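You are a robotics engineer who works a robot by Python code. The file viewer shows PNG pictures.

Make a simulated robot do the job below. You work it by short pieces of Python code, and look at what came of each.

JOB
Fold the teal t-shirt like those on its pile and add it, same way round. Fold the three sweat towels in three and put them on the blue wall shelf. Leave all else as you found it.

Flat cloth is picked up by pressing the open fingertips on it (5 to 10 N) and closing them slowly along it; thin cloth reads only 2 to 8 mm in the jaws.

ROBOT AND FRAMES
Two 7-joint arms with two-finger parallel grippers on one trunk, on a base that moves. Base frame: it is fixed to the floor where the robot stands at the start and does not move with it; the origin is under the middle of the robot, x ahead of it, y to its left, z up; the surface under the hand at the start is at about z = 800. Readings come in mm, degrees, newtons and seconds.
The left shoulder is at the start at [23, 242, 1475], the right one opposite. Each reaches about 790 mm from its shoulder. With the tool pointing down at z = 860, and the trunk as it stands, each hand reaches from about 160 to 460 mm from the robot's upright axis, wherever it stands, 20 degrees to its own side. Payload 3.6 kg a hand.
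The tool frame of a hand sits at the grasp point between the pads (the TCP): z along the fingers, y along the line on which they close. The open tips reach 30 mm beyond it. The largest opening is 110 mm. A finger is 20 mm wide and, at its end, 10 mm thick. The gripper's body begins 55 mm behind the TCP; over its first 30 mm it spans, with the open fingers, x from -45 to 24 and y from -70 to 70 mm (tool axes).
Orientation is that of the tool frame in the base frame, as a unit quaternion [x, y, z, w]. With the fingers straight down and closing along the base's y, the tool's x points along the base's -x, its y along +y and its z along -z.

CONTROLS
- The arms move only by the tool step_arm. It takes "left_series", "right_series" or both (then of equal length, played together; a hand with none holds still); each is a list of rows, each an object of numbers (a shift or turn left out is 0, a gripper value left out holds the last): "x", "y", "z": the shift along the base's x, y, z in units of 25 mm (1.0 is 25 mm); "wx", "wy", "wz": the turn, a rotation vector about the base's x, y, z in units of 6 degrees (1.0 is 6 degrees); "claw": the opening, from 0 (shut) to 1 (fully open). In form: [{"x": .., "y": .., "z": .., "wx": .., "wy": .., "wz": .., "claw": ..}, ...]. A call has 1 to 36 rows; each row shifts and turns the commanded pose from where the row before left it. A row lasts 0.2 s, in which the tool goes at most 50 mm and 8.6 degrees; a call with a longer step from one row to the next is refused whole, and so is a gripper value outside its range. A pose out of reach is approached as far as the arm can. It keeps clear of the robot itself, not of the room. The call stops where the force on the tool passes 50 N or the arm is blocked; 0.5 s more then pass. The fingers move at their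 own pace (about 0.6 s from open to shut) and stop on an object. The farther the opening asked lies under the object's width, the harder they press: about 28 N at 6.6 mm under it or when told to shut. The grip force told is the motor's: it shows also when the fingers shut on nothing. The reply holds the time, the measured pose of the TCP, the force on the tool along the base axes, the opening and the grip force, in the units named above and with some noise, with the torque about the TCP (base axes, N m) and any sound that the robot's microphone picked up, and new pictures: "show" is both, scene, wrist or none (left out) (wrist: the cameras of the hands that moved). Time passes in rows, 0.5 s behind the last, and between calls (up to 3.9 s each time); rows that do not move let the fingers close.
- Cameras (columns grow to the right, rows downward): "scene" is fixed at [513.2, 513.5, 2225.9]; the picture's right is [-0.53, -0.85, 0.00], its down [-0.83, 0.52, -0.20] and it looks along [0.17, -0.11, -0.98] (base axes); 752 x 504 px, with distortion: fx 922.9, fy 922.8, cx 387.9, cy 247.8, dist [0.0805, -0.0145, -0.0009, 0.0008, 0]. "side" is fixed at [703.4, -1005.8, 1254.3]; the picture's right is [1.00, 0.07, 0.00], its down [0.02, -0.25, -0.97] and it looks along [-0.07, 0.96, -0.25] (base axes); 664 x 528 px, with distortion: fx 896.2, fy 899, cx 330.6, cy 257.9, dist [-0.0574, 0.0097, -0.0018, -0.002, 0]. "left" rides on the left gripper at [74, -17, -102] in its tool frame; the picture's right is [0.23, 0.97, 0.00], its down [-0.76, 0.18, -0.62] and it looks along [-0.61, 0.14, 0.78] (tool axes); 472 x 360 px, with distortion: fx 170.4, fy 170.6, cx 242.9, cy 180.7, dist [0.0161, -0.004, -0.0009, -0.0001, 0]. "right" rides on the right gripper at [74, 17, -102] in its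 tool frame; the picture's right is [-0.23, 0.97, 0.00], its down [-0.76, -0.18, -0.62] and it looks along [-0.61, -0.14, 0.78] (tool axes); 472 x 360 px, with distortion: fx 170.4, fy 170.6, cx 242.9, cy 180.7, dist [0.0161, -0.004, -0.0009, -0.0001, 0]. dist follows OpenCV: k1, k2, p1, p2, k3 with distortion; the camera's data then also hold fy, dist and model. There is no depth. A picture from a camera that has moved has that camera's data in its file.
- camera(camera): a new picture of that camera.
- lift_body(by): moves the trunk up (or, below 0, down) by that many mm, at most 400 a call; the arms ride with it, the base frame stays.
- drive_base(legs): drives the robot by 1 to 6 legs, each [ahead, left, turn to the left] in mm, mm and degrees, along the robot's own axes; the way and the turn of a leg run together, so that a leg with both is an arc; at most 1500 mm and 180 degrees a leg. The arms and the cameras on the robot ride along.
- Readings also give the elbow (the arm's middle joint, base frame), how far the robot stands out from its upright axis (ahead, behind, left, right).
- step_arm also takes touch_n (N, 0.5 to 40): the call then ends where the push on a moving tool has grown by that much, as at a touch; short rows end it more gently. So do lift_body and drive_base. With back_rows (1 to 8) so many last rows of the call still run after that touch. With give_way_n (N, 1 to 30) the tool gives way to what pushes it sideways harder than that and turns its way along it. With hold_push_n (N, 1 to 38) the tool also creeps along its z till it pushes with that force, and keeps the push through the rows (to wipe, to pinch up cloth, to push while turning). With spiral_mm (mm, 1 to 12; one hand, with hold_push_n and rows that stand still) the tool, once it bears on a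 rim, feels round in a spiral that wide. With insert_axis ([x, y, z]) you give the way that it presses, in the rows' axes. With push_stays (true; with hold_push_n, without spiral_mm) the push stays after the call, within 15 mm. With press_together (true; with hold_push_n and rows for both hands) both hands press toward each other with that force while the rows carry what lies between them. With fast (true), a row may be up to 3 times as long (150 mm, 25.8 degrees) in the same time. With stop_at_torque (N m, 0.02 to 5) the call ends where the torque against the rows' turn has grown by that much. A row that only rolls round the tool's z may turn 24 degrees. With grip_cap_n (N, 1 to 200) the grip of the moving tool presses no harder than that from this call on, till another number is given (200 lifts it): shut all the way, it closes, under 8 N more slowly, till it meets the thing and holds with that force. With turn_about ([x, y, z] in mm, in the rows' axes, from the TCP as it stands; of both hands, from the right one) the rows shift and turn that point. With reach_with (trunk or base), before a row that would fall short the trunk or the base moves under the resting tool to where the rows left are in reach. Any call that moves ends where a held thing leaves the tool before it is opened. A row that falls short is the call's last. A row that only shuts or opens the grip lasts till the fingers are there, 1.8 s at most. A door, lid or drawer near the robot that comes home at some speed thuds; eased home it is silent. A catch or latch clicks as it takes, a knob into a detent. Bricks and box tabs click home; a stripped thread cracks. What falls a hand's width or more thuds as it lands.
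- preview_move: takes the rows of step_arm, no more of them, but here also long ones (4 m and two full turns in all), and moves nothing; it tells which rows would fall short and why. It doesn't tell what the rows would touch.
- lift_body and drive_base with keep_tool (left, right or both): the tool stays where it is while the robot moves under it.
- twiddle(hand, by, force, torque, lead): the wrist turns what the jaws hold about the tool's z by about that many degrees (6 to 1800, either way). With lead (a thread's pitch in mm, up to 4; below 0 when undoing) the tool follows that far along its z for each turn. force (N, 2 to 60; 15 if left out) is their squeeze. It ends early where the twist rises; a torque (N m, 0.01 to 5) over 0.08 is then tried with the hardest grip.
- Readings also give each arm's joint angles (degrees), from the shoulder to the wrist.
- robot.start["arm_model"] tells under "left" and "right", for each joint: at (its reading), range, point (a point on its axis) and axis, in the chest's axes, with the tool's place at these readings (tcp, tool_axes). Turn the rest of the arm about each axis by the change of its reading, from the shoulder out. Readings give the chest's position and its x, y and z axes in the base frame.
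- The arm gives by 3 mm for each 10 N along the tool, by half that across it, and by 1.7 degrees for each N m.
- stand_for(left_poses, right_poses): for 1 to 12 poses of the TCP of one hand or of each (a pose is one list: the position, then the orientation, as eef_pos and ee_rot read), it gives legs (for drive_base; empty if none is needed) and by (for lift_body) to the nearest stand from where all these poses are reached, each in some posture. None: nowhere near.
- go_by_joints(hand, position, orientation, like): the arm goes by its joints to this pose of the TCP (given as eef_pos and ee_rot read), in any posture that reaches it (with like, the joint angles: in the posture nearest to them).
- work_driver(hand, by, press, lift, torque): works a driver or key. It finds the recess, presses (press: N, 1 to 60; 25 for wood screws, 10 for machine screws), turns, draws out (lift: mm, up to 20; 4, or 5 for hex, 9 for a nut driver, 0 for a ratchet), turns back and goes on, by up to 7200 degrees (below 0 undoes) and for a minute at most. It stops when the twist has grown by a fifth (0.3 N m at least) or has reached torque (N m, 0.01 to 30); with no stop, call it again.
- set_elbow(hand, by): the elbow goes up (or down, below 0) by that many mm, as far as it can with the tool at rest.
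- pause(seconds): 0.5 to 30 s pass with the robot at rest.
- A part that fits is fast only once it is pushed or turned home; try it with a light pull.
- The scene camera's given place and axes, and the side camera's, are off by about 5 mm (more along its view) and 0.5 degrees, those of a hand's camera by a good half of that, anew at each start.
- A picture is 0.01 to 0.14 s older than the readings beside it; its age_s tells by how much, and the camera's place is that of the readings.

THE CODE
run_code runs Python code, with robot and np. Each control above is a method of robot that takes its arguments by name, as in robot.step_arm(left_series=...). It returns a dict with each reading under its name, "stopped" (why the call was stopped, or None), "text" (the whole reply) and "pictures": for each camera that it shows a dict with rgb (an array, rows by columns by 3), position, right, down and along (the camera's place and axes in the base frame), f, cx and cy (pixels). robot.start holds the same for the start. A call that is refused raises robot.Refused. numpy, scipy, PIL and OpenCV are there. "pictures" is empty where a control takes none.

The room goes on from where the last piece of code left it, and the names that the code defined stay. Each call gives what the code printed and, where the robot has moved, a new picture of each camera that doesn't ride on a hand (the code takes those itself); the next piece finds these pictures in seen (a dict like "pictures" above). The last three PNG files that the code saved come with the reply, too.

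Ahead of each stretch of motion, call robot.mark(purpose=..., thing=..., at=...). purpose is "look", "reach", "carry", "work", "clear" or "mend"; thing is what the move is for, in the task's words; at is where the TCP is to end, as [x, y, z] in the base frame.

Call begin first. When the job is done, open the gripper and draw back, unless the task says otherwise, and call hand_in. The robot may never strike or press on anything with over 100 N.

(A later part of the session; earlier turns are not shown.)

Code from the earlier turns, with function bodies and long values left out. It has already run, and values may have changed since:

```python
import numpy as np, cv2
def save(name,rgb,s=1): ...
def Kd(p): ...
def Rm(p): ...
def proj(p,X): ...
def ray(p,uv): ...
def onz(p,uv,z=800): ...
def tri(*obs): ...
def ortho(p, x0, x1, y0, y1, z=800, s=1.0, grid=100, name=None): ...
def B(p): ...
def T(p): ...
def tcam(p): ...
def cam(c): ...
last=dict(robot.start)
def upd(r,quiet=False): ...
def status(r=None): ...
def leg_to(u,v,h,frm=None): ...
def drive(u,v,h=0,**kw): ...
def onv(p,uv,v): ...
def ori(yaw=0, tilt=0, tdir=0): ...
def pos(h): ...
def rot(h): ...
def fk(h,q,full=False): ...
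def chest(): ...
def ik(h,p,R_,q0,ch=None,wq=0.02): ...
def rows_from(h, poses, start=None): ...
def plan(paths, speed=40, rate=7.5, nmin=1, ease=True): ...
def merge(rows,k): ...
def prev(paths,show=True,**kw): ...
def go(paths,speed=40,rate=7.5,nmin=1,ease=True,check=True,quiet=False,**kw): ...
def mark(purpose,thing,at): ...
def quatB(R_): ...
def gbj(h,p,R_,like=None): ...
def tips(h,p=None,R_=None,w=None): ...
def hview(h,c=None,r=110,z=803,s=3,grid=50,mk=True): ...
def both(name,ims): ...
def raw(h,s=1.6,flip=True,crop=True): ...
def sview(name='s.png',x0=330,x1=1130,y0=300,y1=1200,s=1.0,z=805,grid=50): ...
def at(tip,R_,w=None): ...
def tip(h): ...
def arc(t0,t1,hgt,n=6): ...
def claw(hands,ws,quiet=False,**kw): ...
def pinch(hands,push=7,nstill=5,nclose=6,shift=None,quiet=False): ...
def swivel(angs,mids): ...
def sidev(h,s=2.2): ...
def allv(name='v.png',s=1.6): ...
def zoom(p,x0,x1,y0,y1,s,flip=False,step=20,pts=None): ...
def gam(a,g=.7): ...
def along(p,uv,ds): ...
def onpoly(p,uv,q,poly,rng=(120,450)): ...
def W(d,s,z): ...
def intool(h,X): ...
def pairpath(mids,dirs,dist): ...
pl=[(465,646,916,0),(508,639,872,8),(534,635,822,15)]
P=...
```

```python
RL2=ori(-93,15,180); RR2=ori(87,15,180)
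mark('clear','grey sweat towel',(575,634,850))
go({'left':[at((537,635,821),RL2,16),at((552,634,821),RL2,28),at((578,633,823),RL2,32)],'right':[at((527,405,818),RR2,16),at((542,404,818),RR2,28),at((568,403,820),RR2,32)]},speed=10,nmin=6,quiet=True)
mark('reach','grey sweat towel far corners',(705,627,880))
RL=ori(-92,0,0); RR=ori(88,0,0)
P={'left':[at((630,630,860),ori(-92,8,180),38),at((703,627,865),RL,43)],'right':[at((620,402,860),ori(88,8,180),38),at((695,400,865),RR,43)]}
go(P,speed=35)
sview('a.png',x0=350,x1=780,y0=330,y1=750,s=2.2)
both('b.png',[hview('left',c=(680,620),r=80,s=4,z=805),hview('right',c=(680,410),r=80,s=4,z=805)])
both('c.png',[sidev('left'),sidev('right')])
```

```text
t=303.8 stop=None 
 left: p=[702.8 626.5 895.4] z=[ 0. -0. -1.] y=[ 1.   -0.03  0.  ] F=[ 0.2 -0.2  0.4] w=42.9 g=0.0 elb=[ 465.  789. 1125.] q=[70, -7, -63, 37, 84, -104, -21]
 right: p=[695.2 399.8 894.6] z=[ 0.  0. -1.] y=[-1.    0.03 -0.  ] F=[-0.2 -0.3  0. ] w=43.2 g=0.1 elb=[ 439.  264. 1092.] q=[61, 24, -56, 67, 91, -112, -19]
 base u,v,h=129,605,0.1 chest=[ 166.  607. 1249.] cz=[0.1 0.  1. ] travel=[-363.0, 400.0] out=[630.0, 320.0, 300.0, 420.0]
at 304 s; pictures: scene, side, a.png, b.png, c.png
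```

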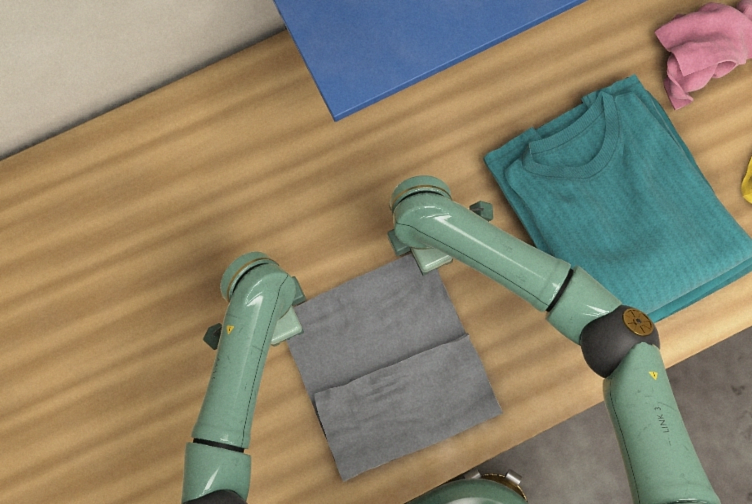

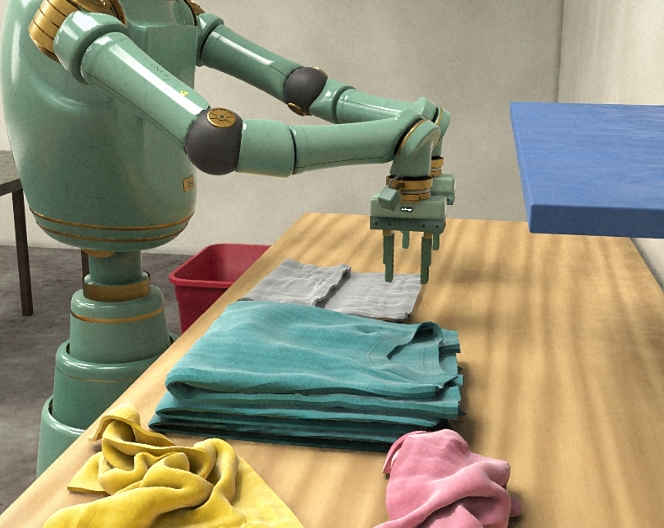

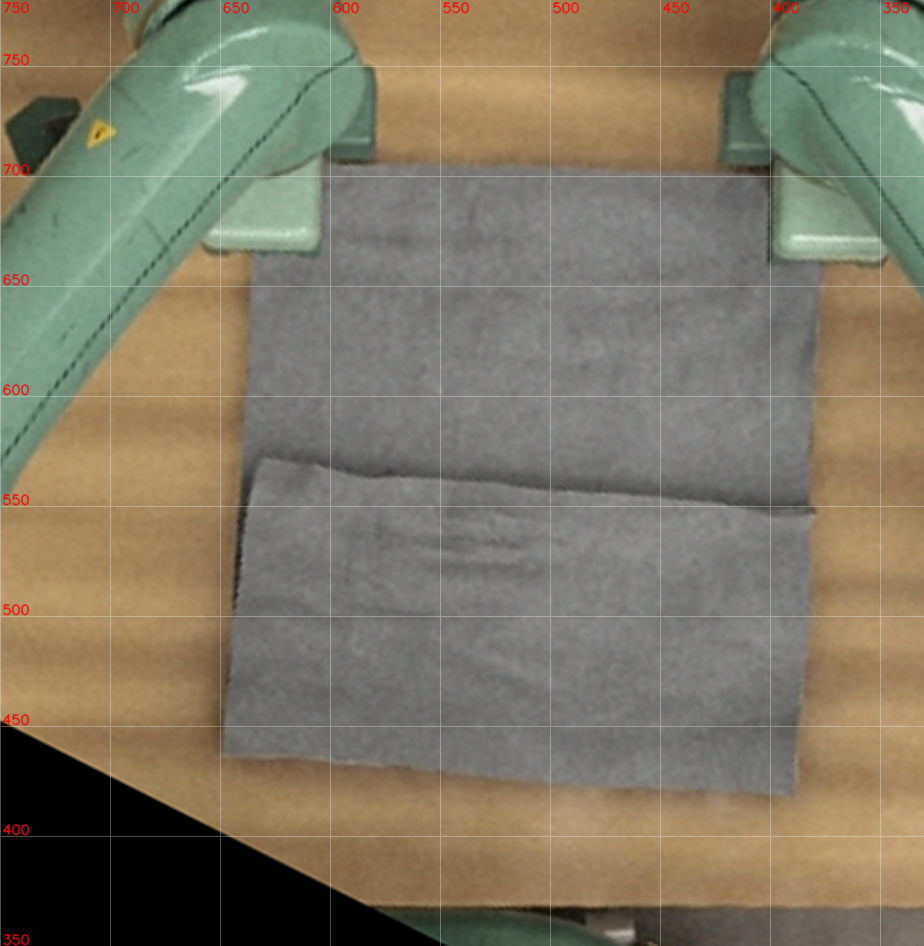

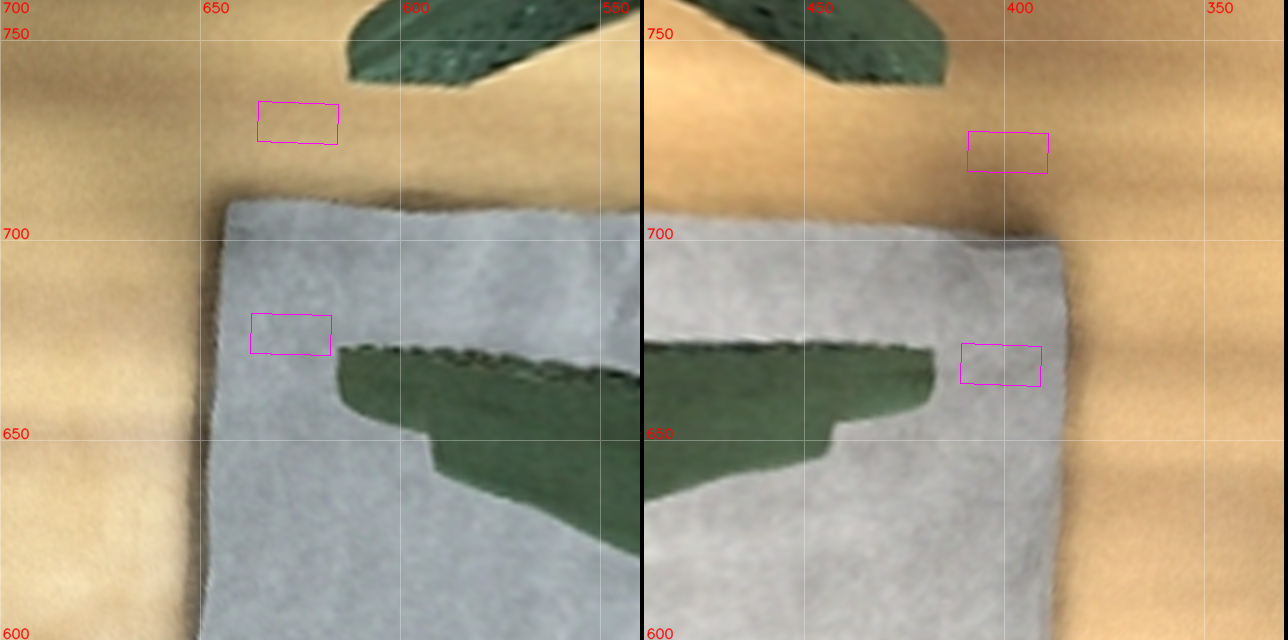

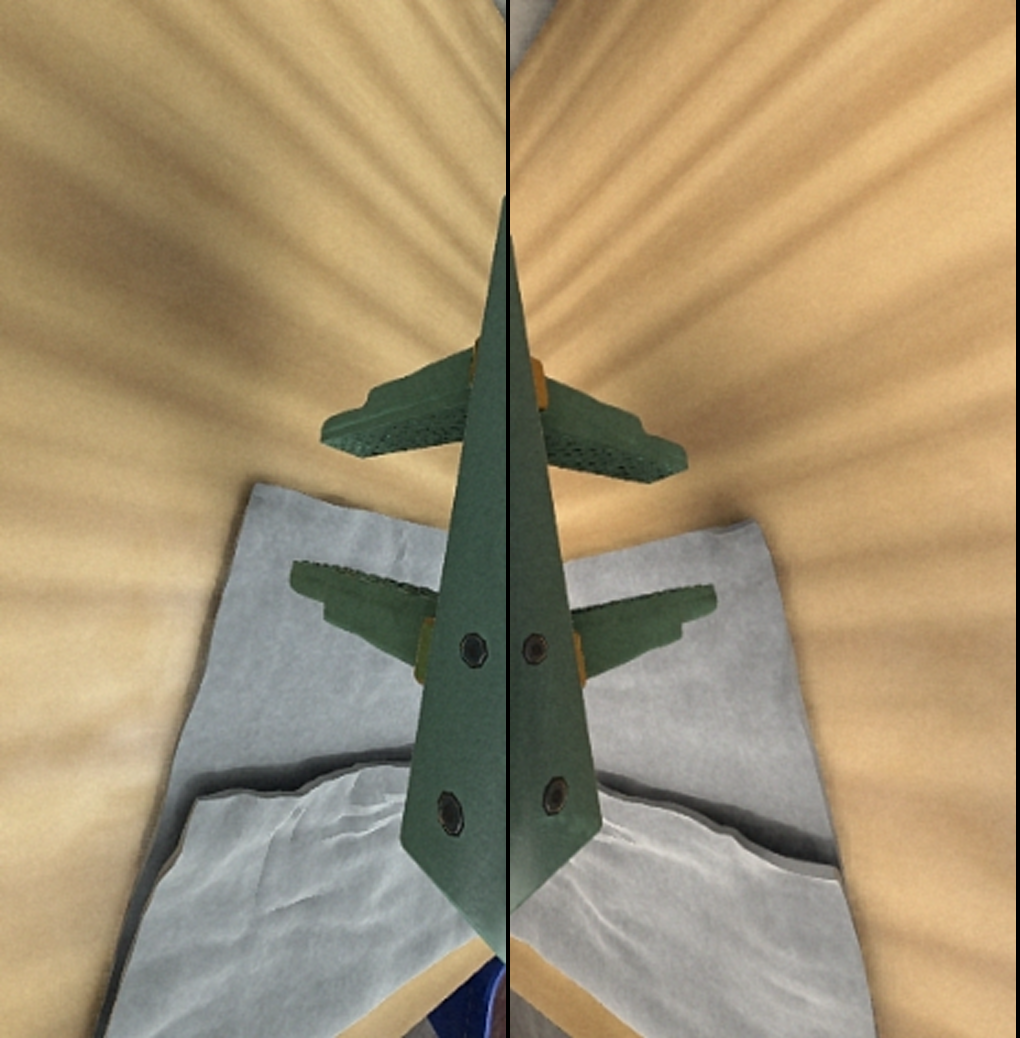

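```python
def pinch(hands,push=7,nstill=5,nclose=6,shift=None,quiet=False,nend=2):
    ser={}
    for h in hands:
        w0=last[h+'_grip_width']
        ws=list(np.linspace(w0,9,nclose)[1:])+[0]
        rows=[dict() for _ in range(nstill)]; wp=w0
        for w in ws:
            d=B(shift[h])/25*(wp-w)/w0 if shift and h in shift else np.zeros(3); wp=w
            rows.append(dict(x=float(d[0]),y=float(d[1]),z=float(d[2]),claw=float(w/110)))
        rows+=[dict(claw=0.0) for _ in range(nend)]
        for r in rows: r.setdefault('x',0.0)
        ser[h+'_series']=rows
    return upd(robot.step_arm(**ser,hold_push_n=push),quiet)
mark('reach','grey sweat towel far corners',(704,629,836))
go({'left':[at((704,629,813),RL,43)],'right':[at((694,400,810),RR,43)]},speed=22,quiet=True)
r=pinch(['left','right'],push=6,nstill=4,nclose=6,shift={'left':[-13,0,0],'right':[-13,0,0]})
sview('a.png',x0=350,x1=780,y0=330,y1=750,s=2.2)
both('b.png',[zoom(cam('left'),180,280,90,170,7,flip=True),zoom(cam('right'),200,300,90,170,7,flip=True)])
```

```text
t=306.4 stop=None 
 left: p=[702.  631.1 838.9] z=[ 0. -0. -1.] y=[ 1.   -0.03  0.  ] F=[0.2 0.  0.4] w=42.9 g=0.1 elb=[ 453.  734. 1136.] q=[70, -17, -65, 10, 78, -85, -40]
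 right: p=[694.2 399.4 836.3] z=[ 0.  0. -1.] y=[-1.    0.03 -0.  ] F=[-0.1 -0.2  0.2] w=43.2 g=0.0 elb=[ 433.  282. 1073.] q=[57, 20, -56, 58, 82, -102, -28]
 base u,v,h=129,605,0.1 chest=[ 166.  608. 1250.] cz=[0.1 0.  1. ] travel=[-363.0, 400.0] out=[630.0, 320.0, 310.0, 400.0]
at 306 s; pictures: scene, side, a.png, b.png
```

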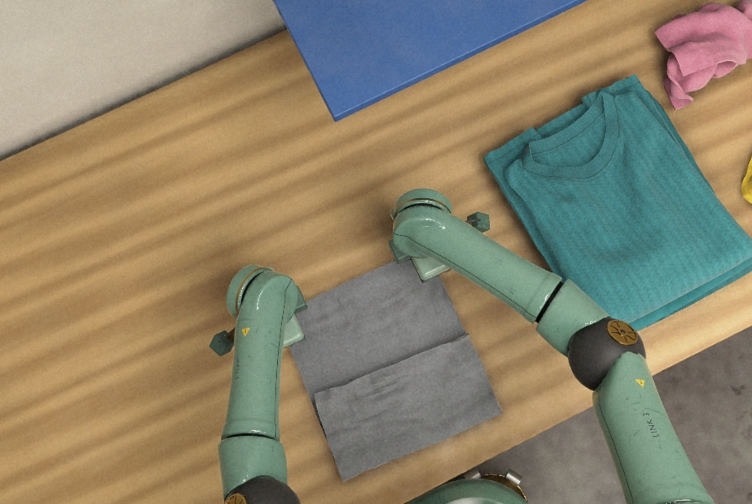

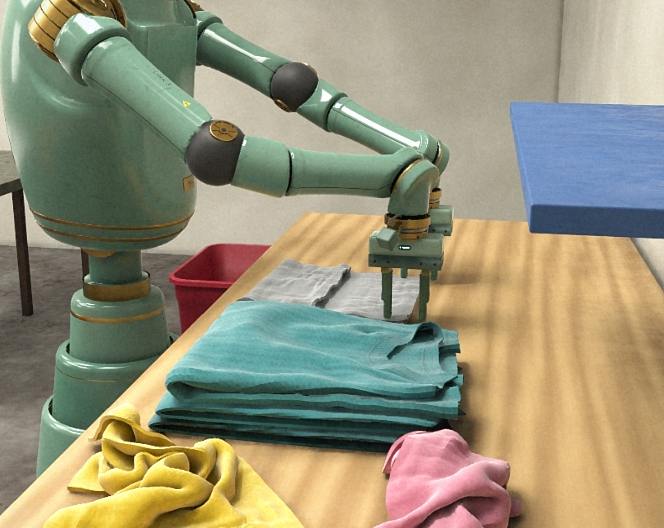

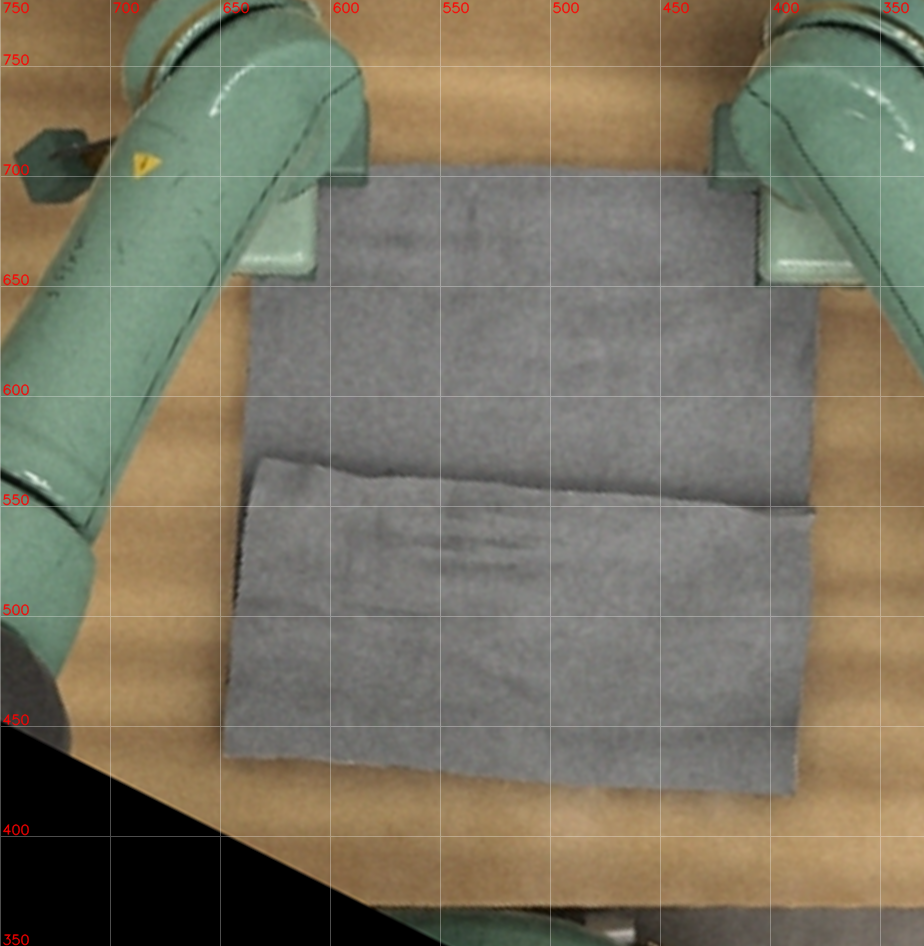

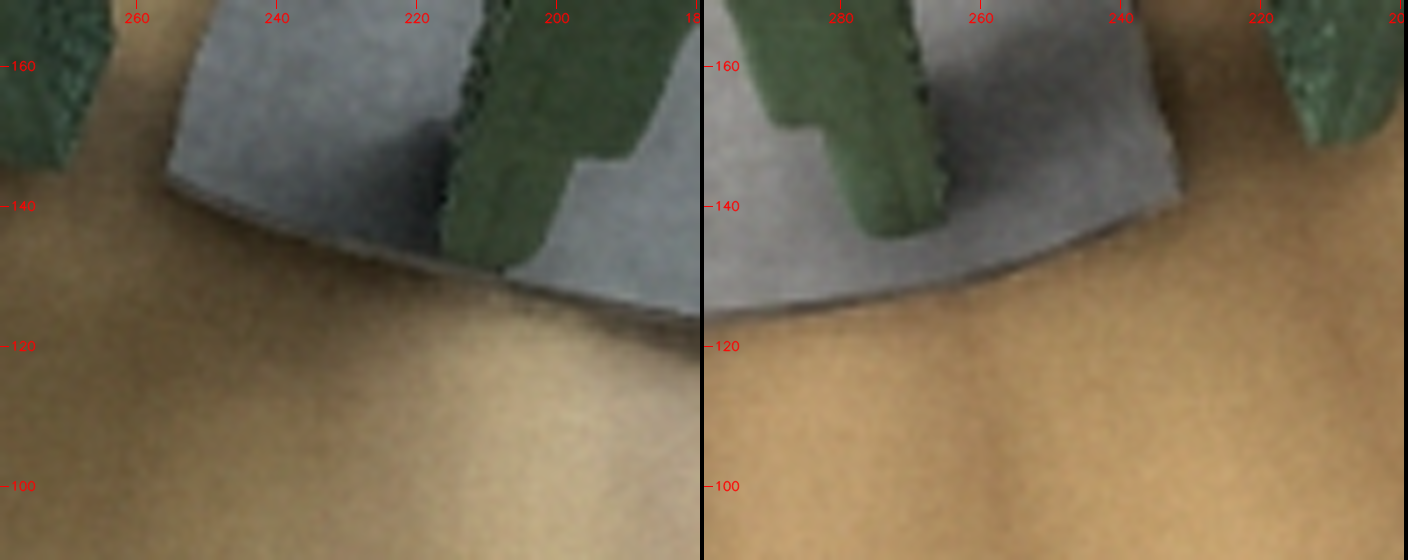

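```python
print(r['text'][:600])
upd(robot.lift_body(by=-30,keep_tool='both'))
r=pinch(['left','right'],push=6,nstill=3,nclose=6,shift={'left':[-13,0,0],'right':[-13,0,0]})
print(r['text'][:300])
sview('a.png',x0=350,x1=780,y0=330,y1=750,s=2.2)
both('b.png',[zoom(cam('left'),180,280,90,170,7,flip=True),zoom(cam('right'),200,300,90,170,7,flip=True)])
```

```text
t: 306.4
left_eef_pos: [760.2, 559.6, 838.9]
left_ee_rot: [0.752, 0.659, 0.0, 0.001]
left_wrist_force: [0.2, 0.0, 0.4]
left_ft_torque: [0.01, 0.03, -0.01]
left_grip_width: 42.9
left_gripper_force: 0.1
left_joint angles: [70.4, -17.3, -64.8, 9.9, 78.5, -85.0, -40.1]
left_elbow: [522.1, 685.9, 1136.0]
left hand out of reach, approached as far as the arm can: row 2 (row 2: the arm is stretched; short by 0.0 mm and 0.0 degrees)
right_eef_pos: [729.9, 329.7, 836.3]
right_ee_rot: [-0.659, 0.752, -0.001, 0.001]
right_wrist_force: [-0.1, -0.2, 0.2]
right_ft_torque: [0.03, 0.0, 0.0]
right_grip_width: 4
t=309.4 stop=None 
 left: p=[703.1 630.1 839. ] z=[ 0. -0. -1.] y=[ 1.   -0.03  0.  ] F=[ 0.2 -0.3  0.1] w=42.9 g=0.1 elb=[ 464.  789. 1077.] q=[66, -7, -59, 38, 77, -102, -22]
 right: p=[694.2 399.5 836.2] z=[ 0.  0. -1.] y=[-1.    0.03 -0.  ] F=[ 0.2 -0.6  0. ] w=43.2 g=0.1 elb=[ 437.  265. 1048.] q=[58, 24, -56, 66, 87, -108, -21]
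 base u,v,h=129,605,0.1 chest=[ 174.  608. 1220.] cz=[0.12 0.   0.99] travel=[-333.0, 430.0] out=[630.0, 320.0, 300.0, 420.0]
t=311.9 stop=None 
 left: p=[691.6 629.5 835.5] z=[ 0.   -0.01 -1.  ] y=[ 1.   -0.04  0.  ] F=[ 2.2 -1.2  6.2] w=8.4 g=4.5 elb=[ 460.  801. 1064.] q=[64, -5, -59, 44, 77, -104, -19]
 right: p=[682.4 400.  832.5] z=[ 0. -0. -1.] y=[-1.    0.03 -0.  ] F=[1.6 0.1 5.3] w=7.8 g=3.8 elb=[ 431.  257. 1043.] q=[57, 25, -56, 70, 87, -109, -19]
 base u,v,h=129,605,0.1 chest=[ 174.  608. 1220.] cz=[0.12 0.   0.99] travel=[-333.0, 430.0] out=[620.0, 320.0, 300.0, 430.0]
t: 311.9
left_eef_pos: [749.7, 559.0, 835.5]
left_ee_rot: [0.753, 0.658, -0.001, 0.003]
left_wrist_force: [2.1, -1.4, 6.2]
left_mean force: [2.0, -1.38, 5.99]
left_ft_torque: [0.08, 0.05, -0.01]
left_grip_width: 8.4
left_gripper_force: 4.5
left_joint angles: [64.1, -4.8, -59.1, 43.9, 77.3, -104.1, -
at 312 s; pictures: scene, side, a.png, b.png
```

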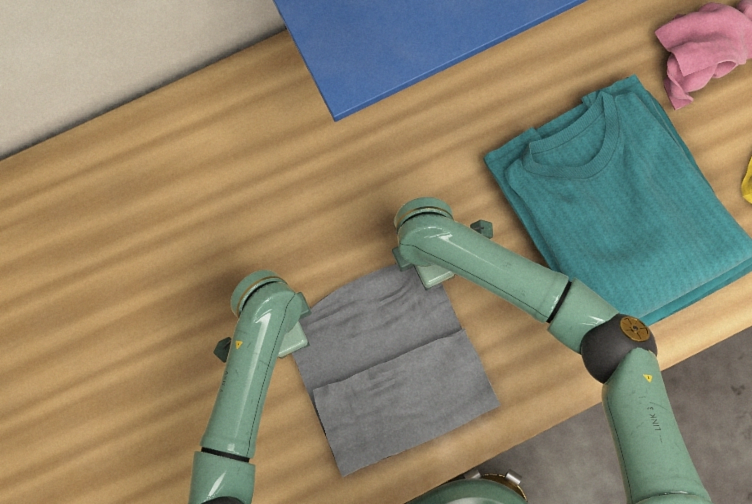

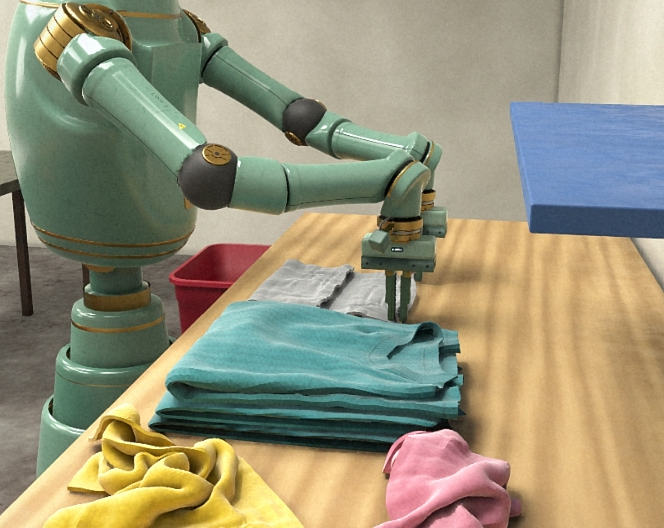

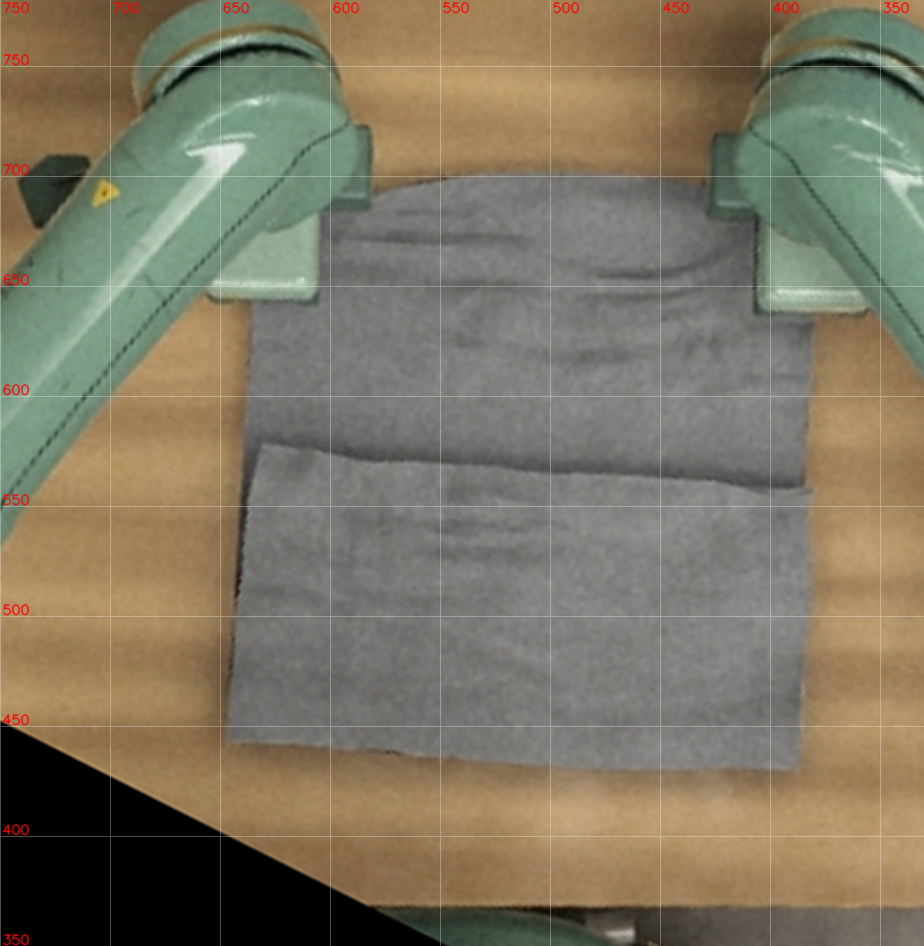

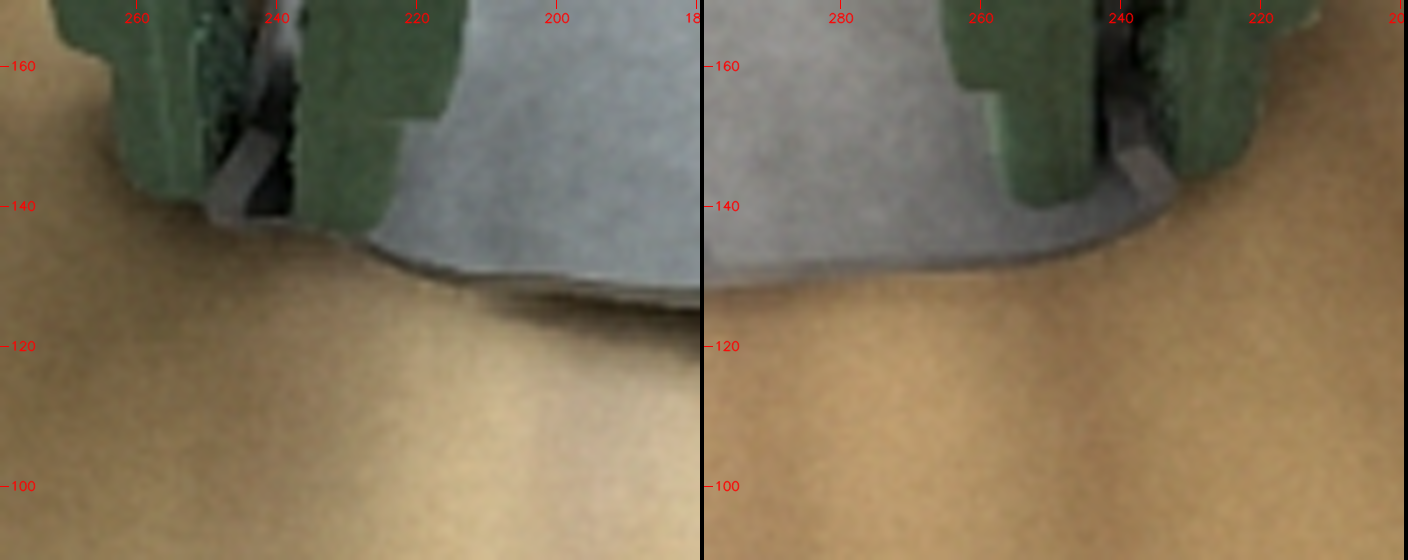

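```python
def shut(hands,push=4,n=3):
    return upd(robot.step_arm(**{h+'_series':[dict(x=0.0,claw=0.0) for _ in range(n)] for h in hands},hold_push_n=push))
shut(['left','right'])
assert last['left_grip_width']<5.5 and last['right_grip_width']<5.5
mark('work','grey sweat towel',(455,639,858))
pl=[(684,630,840,0),(648,632,890,3),(580,635,912,7),(510,638,885,11),(466,640,832,13)]
P={'left':[at((u,v,z),ori(-92,t,0)) for u,v,z,t in pl],'right':[at((u-10,v-230,z-3),ori(88,t,0)) for u,v,z,t in pl]}
go(P,speed=24)
sview('a.png',x0=350,x1=700,y0=330,y1=750,s=2.2)
both('b.png',[sidev('left',3)[200:1100],sidev('right',3)[300:1200]])
save('c.png',zoom(cam('side'),200,400,220,330,6))
```

```text
t=312.8 stop=None 
 left: p=[691.1 629.6 835.9] z=[ 0. -0. -1.] y=[ 1.   -0.04  0.  ] F=[ 1.4 -0.6  4.2] w=8.1 g=3.7 elb=[ 460.  802. 1064.] q=[64, -5, -59, 44, 77, -104, -19]
 right: p=[682.1 400.3 832.7] z=[ 0. -0. -1.] y=[-1.    0.03 -0.  ] F=[1.2 0.  3.9] w=7.8 g=3.6 elb=[ 431.  257. 1043.] q=[57, 25, -56, 70, 87, -109, -19]
 base u,v,h=129,605,0.1 chest=[ 174.  608. 1220.] cz=[0.12 0.   0.99] travel=[-333.0, 430.0] out=[620.0, 320.0, 300.0, 430.0]
Traceback (most recent call last):
  File "code92", line 4, in <module>
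    assert last['left_grip_width']<5.5 and last['right_grip_width']<5.5
           ^^^^^^^^^^^^^^^^^^^^^^^^^^^^^^^^^^^^^^^^^^^^^^^^^^^^^^^^^^^^
AssertionError
at 313 s; pictures: scene, side
```

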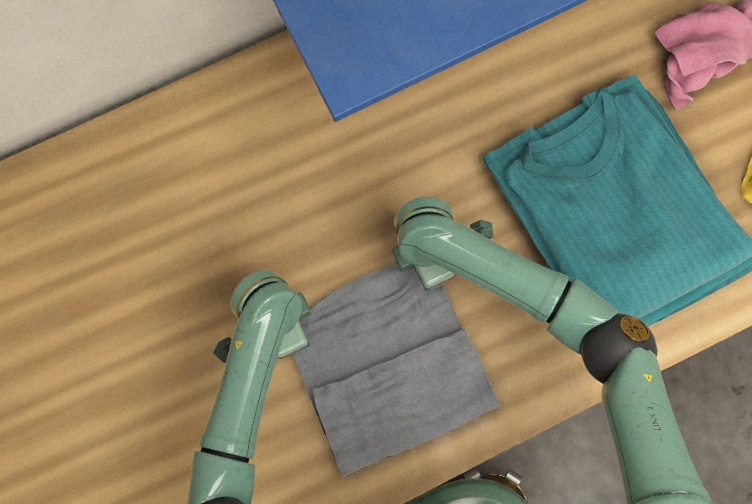

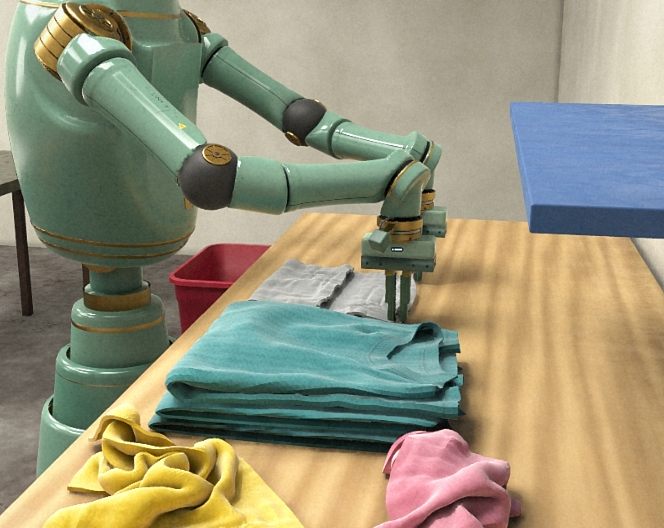

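```python
r=claw(['left','right'],[0]); print(r['text'][:1500])
both('b.png',[zoom(cam('left'),180,280,90,170,7,flip=True),zoom(cam('right'),200,300,90,170,7,flip=True)])
```

```text
t=313.0 stop=None 
 left: p=[691.1 629.6 835.9] z=[ 0. -0. -1.] y=[ 1.   -0.04  0.  ] F=[ 1.5 -0.6  4.2] w=8.1 g=3.9 elb=[ 460.  802. 1064.] q=[64, -5, -59, 44, 77, -104, -19]
 right: p=[682.1 400.3 832.7] z=[ 0. -0. -1.] y=[-1.    0.03 -0.  ] F=[1.1 0.1 3.7] w=7.8 g=3.3 elb=[ 431.  257. 1043.] q=[57, 25, -56, 70, 87, -109, -19]
 base u,v,h=129,605,0.1 chest=[ 174.  608. 1220.] cz=[0.12 0.   0.99] travel=[-333.0, 430.0] out=[620.0, 320.0, 300.0, 430.0]
t: 313.0
left_eef_pos: [749.2, 559.2, 835.9]
left_ee_rot: [0.754, 0.657, -0.001, 0.002]
left_wrist_force: [1.4, -0.7, 4.2]
left_mean force: [1.44, -0.69, 4.2]
left_ft_torque: [0.07, 0.07, -0.01]
left_grip_width: 8.1
left_gripper_force: 3.9
left_joint angles: [64.1, -4.6, -59.0, 44.3, 77.4, -104.5, -18.7]
left_elbow: [536.0, 752.9, 1064.0]
right_eef_pos: [717.9, 331.8, 832.7]
right_ee_rot: [-0.66, 0.751, -0.001, 0.0]
right_wrist_force: [1.1, 0.0, 3.7]
right_mean force: [1.08, 0.06, 3.75]
right_ft_torque: [0.05, 0.02, -0.01]
right_grip_width: 7.8
right_gripper_force: 3.3
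right_joint angles: [57.0, 25.2, -55.9, 69.8, 86.8, -108.8, -19.0]
right_elbow: [454.0, 214.0, 1043.2]
left joints allow a turn about the tool's z of: [150.0, -190.0]
right joints allow a turn about the tool's z of: [190.0, -150.0]
trunk travel left (down, up): [-333.0, 430.0]
robot x, y, heading: [187.6, 589.9, -5.5]
stands out: [620.0, 320.0, 300.0, 430.0]
chest position: [232.2, 587.9, 1220.5]
chest axes: [[0.9889, -0.0894, -0.119], [0.09, 0.9959, 0.0], [0.1186, -0.0107, 0.9929]]
at 313 s; pictures: scene, side, b.png
```

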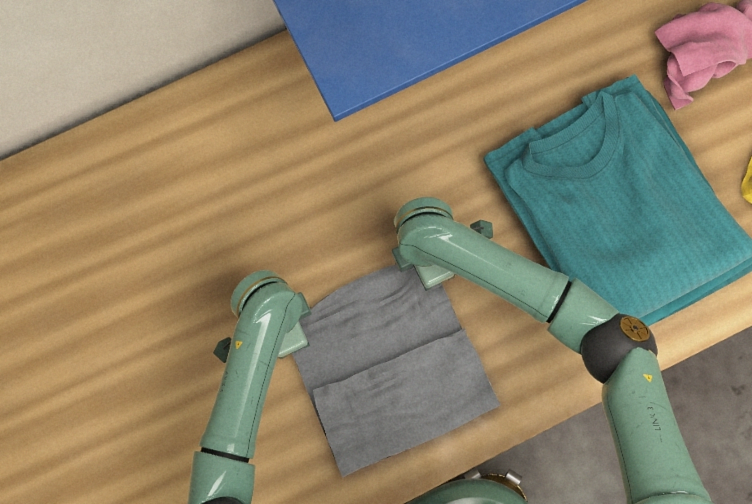

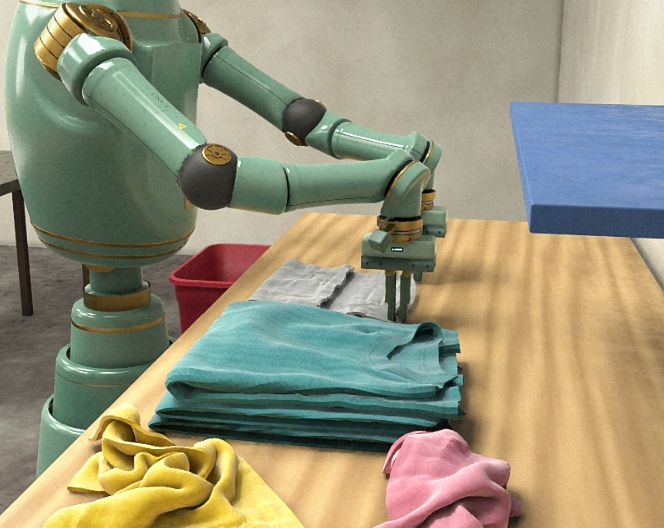

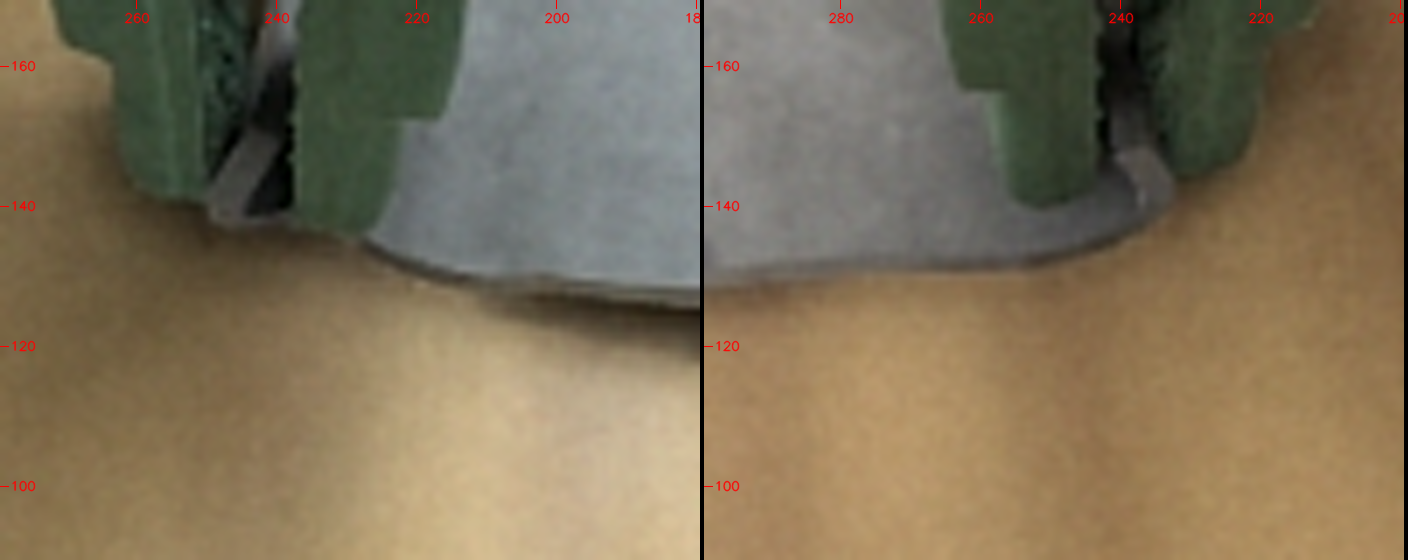

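```python
r=claw(['left','right'],[13,0,0])
both('b.png',[zoom(cam('left'),180,280,90,170,7,flip=True),zoom(cam('right'),200,300,90,170,7,flip=True)])
```

```text
t=318.8 stop=None 
 left: p=[690.5 629.8 836. ] z=[ 0.   -0.01 -1.  ] y=[ 1.   -0.04  0.  ] F=[ 1.1 -0.8  3.8] w=4.3 g=5.6 elb=[ 459.  803. 1063.] q=[64, -4, -59, 45, 77, -104, -19]
 right: p=[681.  399.5 832.7] z=[ 0.  0. -1.] y=[-1.    0.03 -0.  ] F=[0.8 0.8 3.8] w=5.1 g=6.2 elb=[ 429.  255. 1043.] q=[57, 26, -56, 70, 87, -108, -19]
 base u,v,h=129,605,0.1 chest=[ 174.  608. 1220.] cz=[0.12 0.   0.99] travel=[-333.0, 430.0] out=[620.0, 320.0, 300.0, 430.0]
at 319 s; pictures: scene, side, b.png
```

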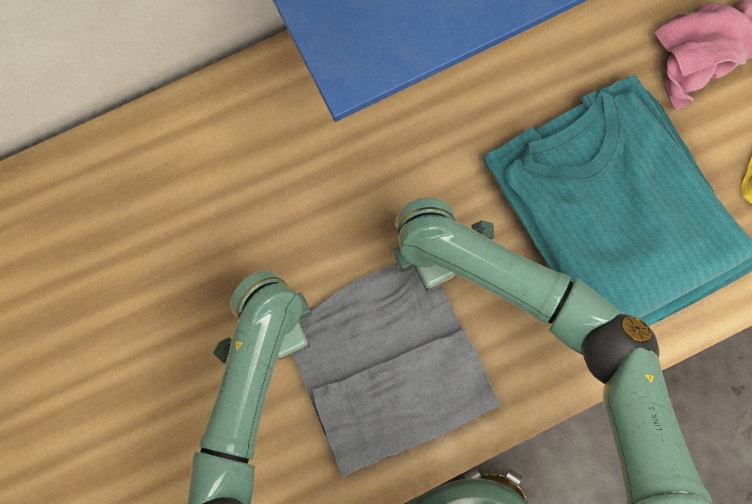

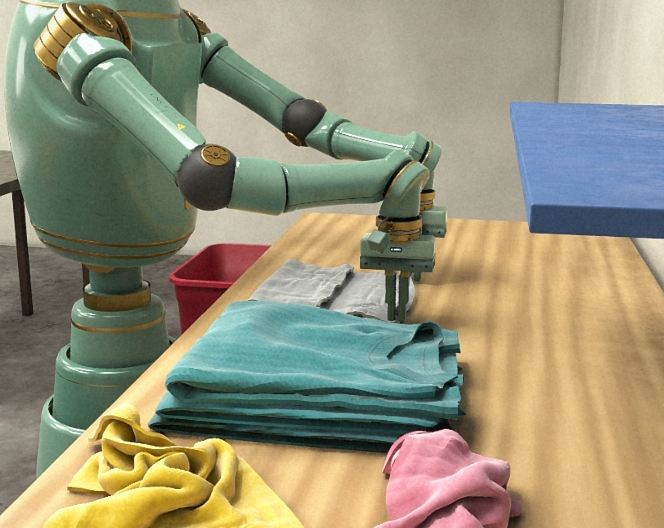

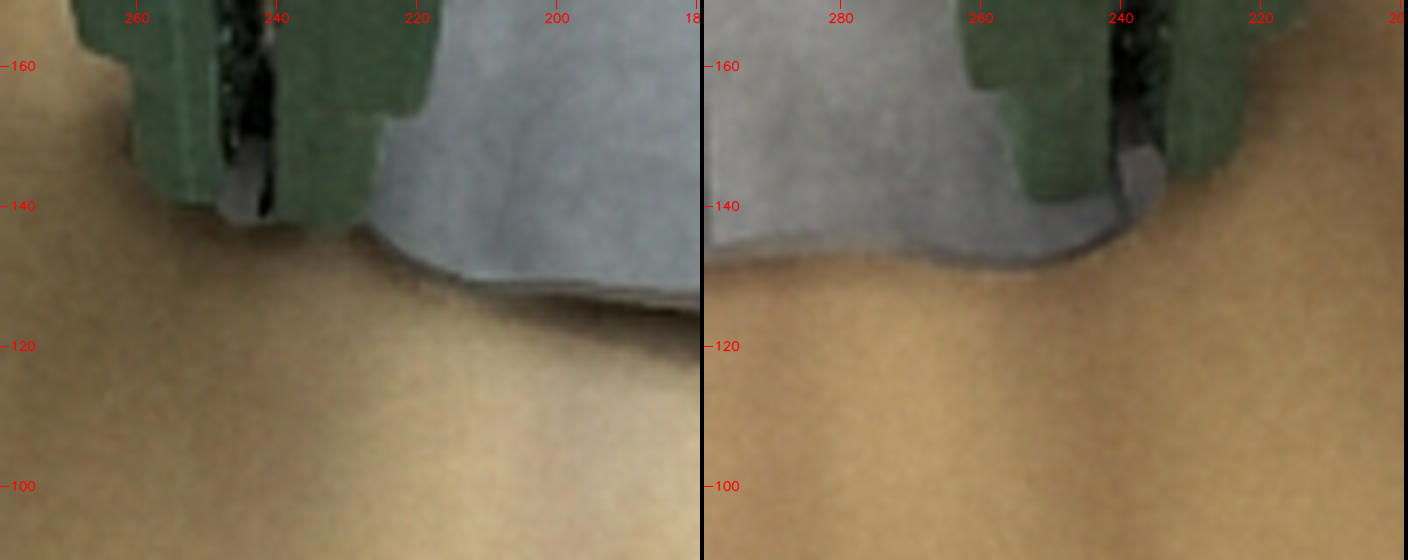

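```python
mark('work','grey sweat towel',(458,639,860))
pl=[(684,630,840,0),(648,632,888,3),(580,635,910,7),(510,638,885,11),(466,640,832,13)]
P={'left':[at((u,v,z),ori(-92,t,0)) for u,v,z,t in pl],'right':[at((u-10,v-230,z-3),ori(88,t,0)) for u,v,z,t in pl]}
go(P,speed=24)
sview('a.png',x0=350,x1=700,y0=330,y1=750,s=2.2)
both('b.png',[sidev('left',3)[200:1100],sidev('right',3)[300:1200]])
save('c.png',zoom(cam('side'),200,400,220,330,6))
```

```text
t=322.6 stop=None 
 left: p=[458.5 640.5 859.8] z=[ 0.22  0.   -0.98] y=[ 0.98 -0.03  0.22] F=[ 0.1 -0.5  0.4] w=3.8 g=4.2 elb=[392. 923. 988.] q=[47, 18, -78, 120, 81, -133, 43]
 right: p=[448.7 409.6 856. ] z=[ 0.22 -0.   -0.98] y=[-0.97  0.04 -0.22] F=[ 0.1  0.3 -0.2] w=4.6 g=4.2 elb=[ 310.  137. 1037.] q=[36, 52, -66, 136, 70, -112, 23]
 base u,v,h=129,605,0.1 chest=[ 174.  608. 1220.] cz=[0.12 0.   0.99] travel=[-333.0, 430.0] out=[370.0, 320.0, 380.0, 540.0]
at 323 s; pictures: scene, side, a.png, b.png, c.png
```

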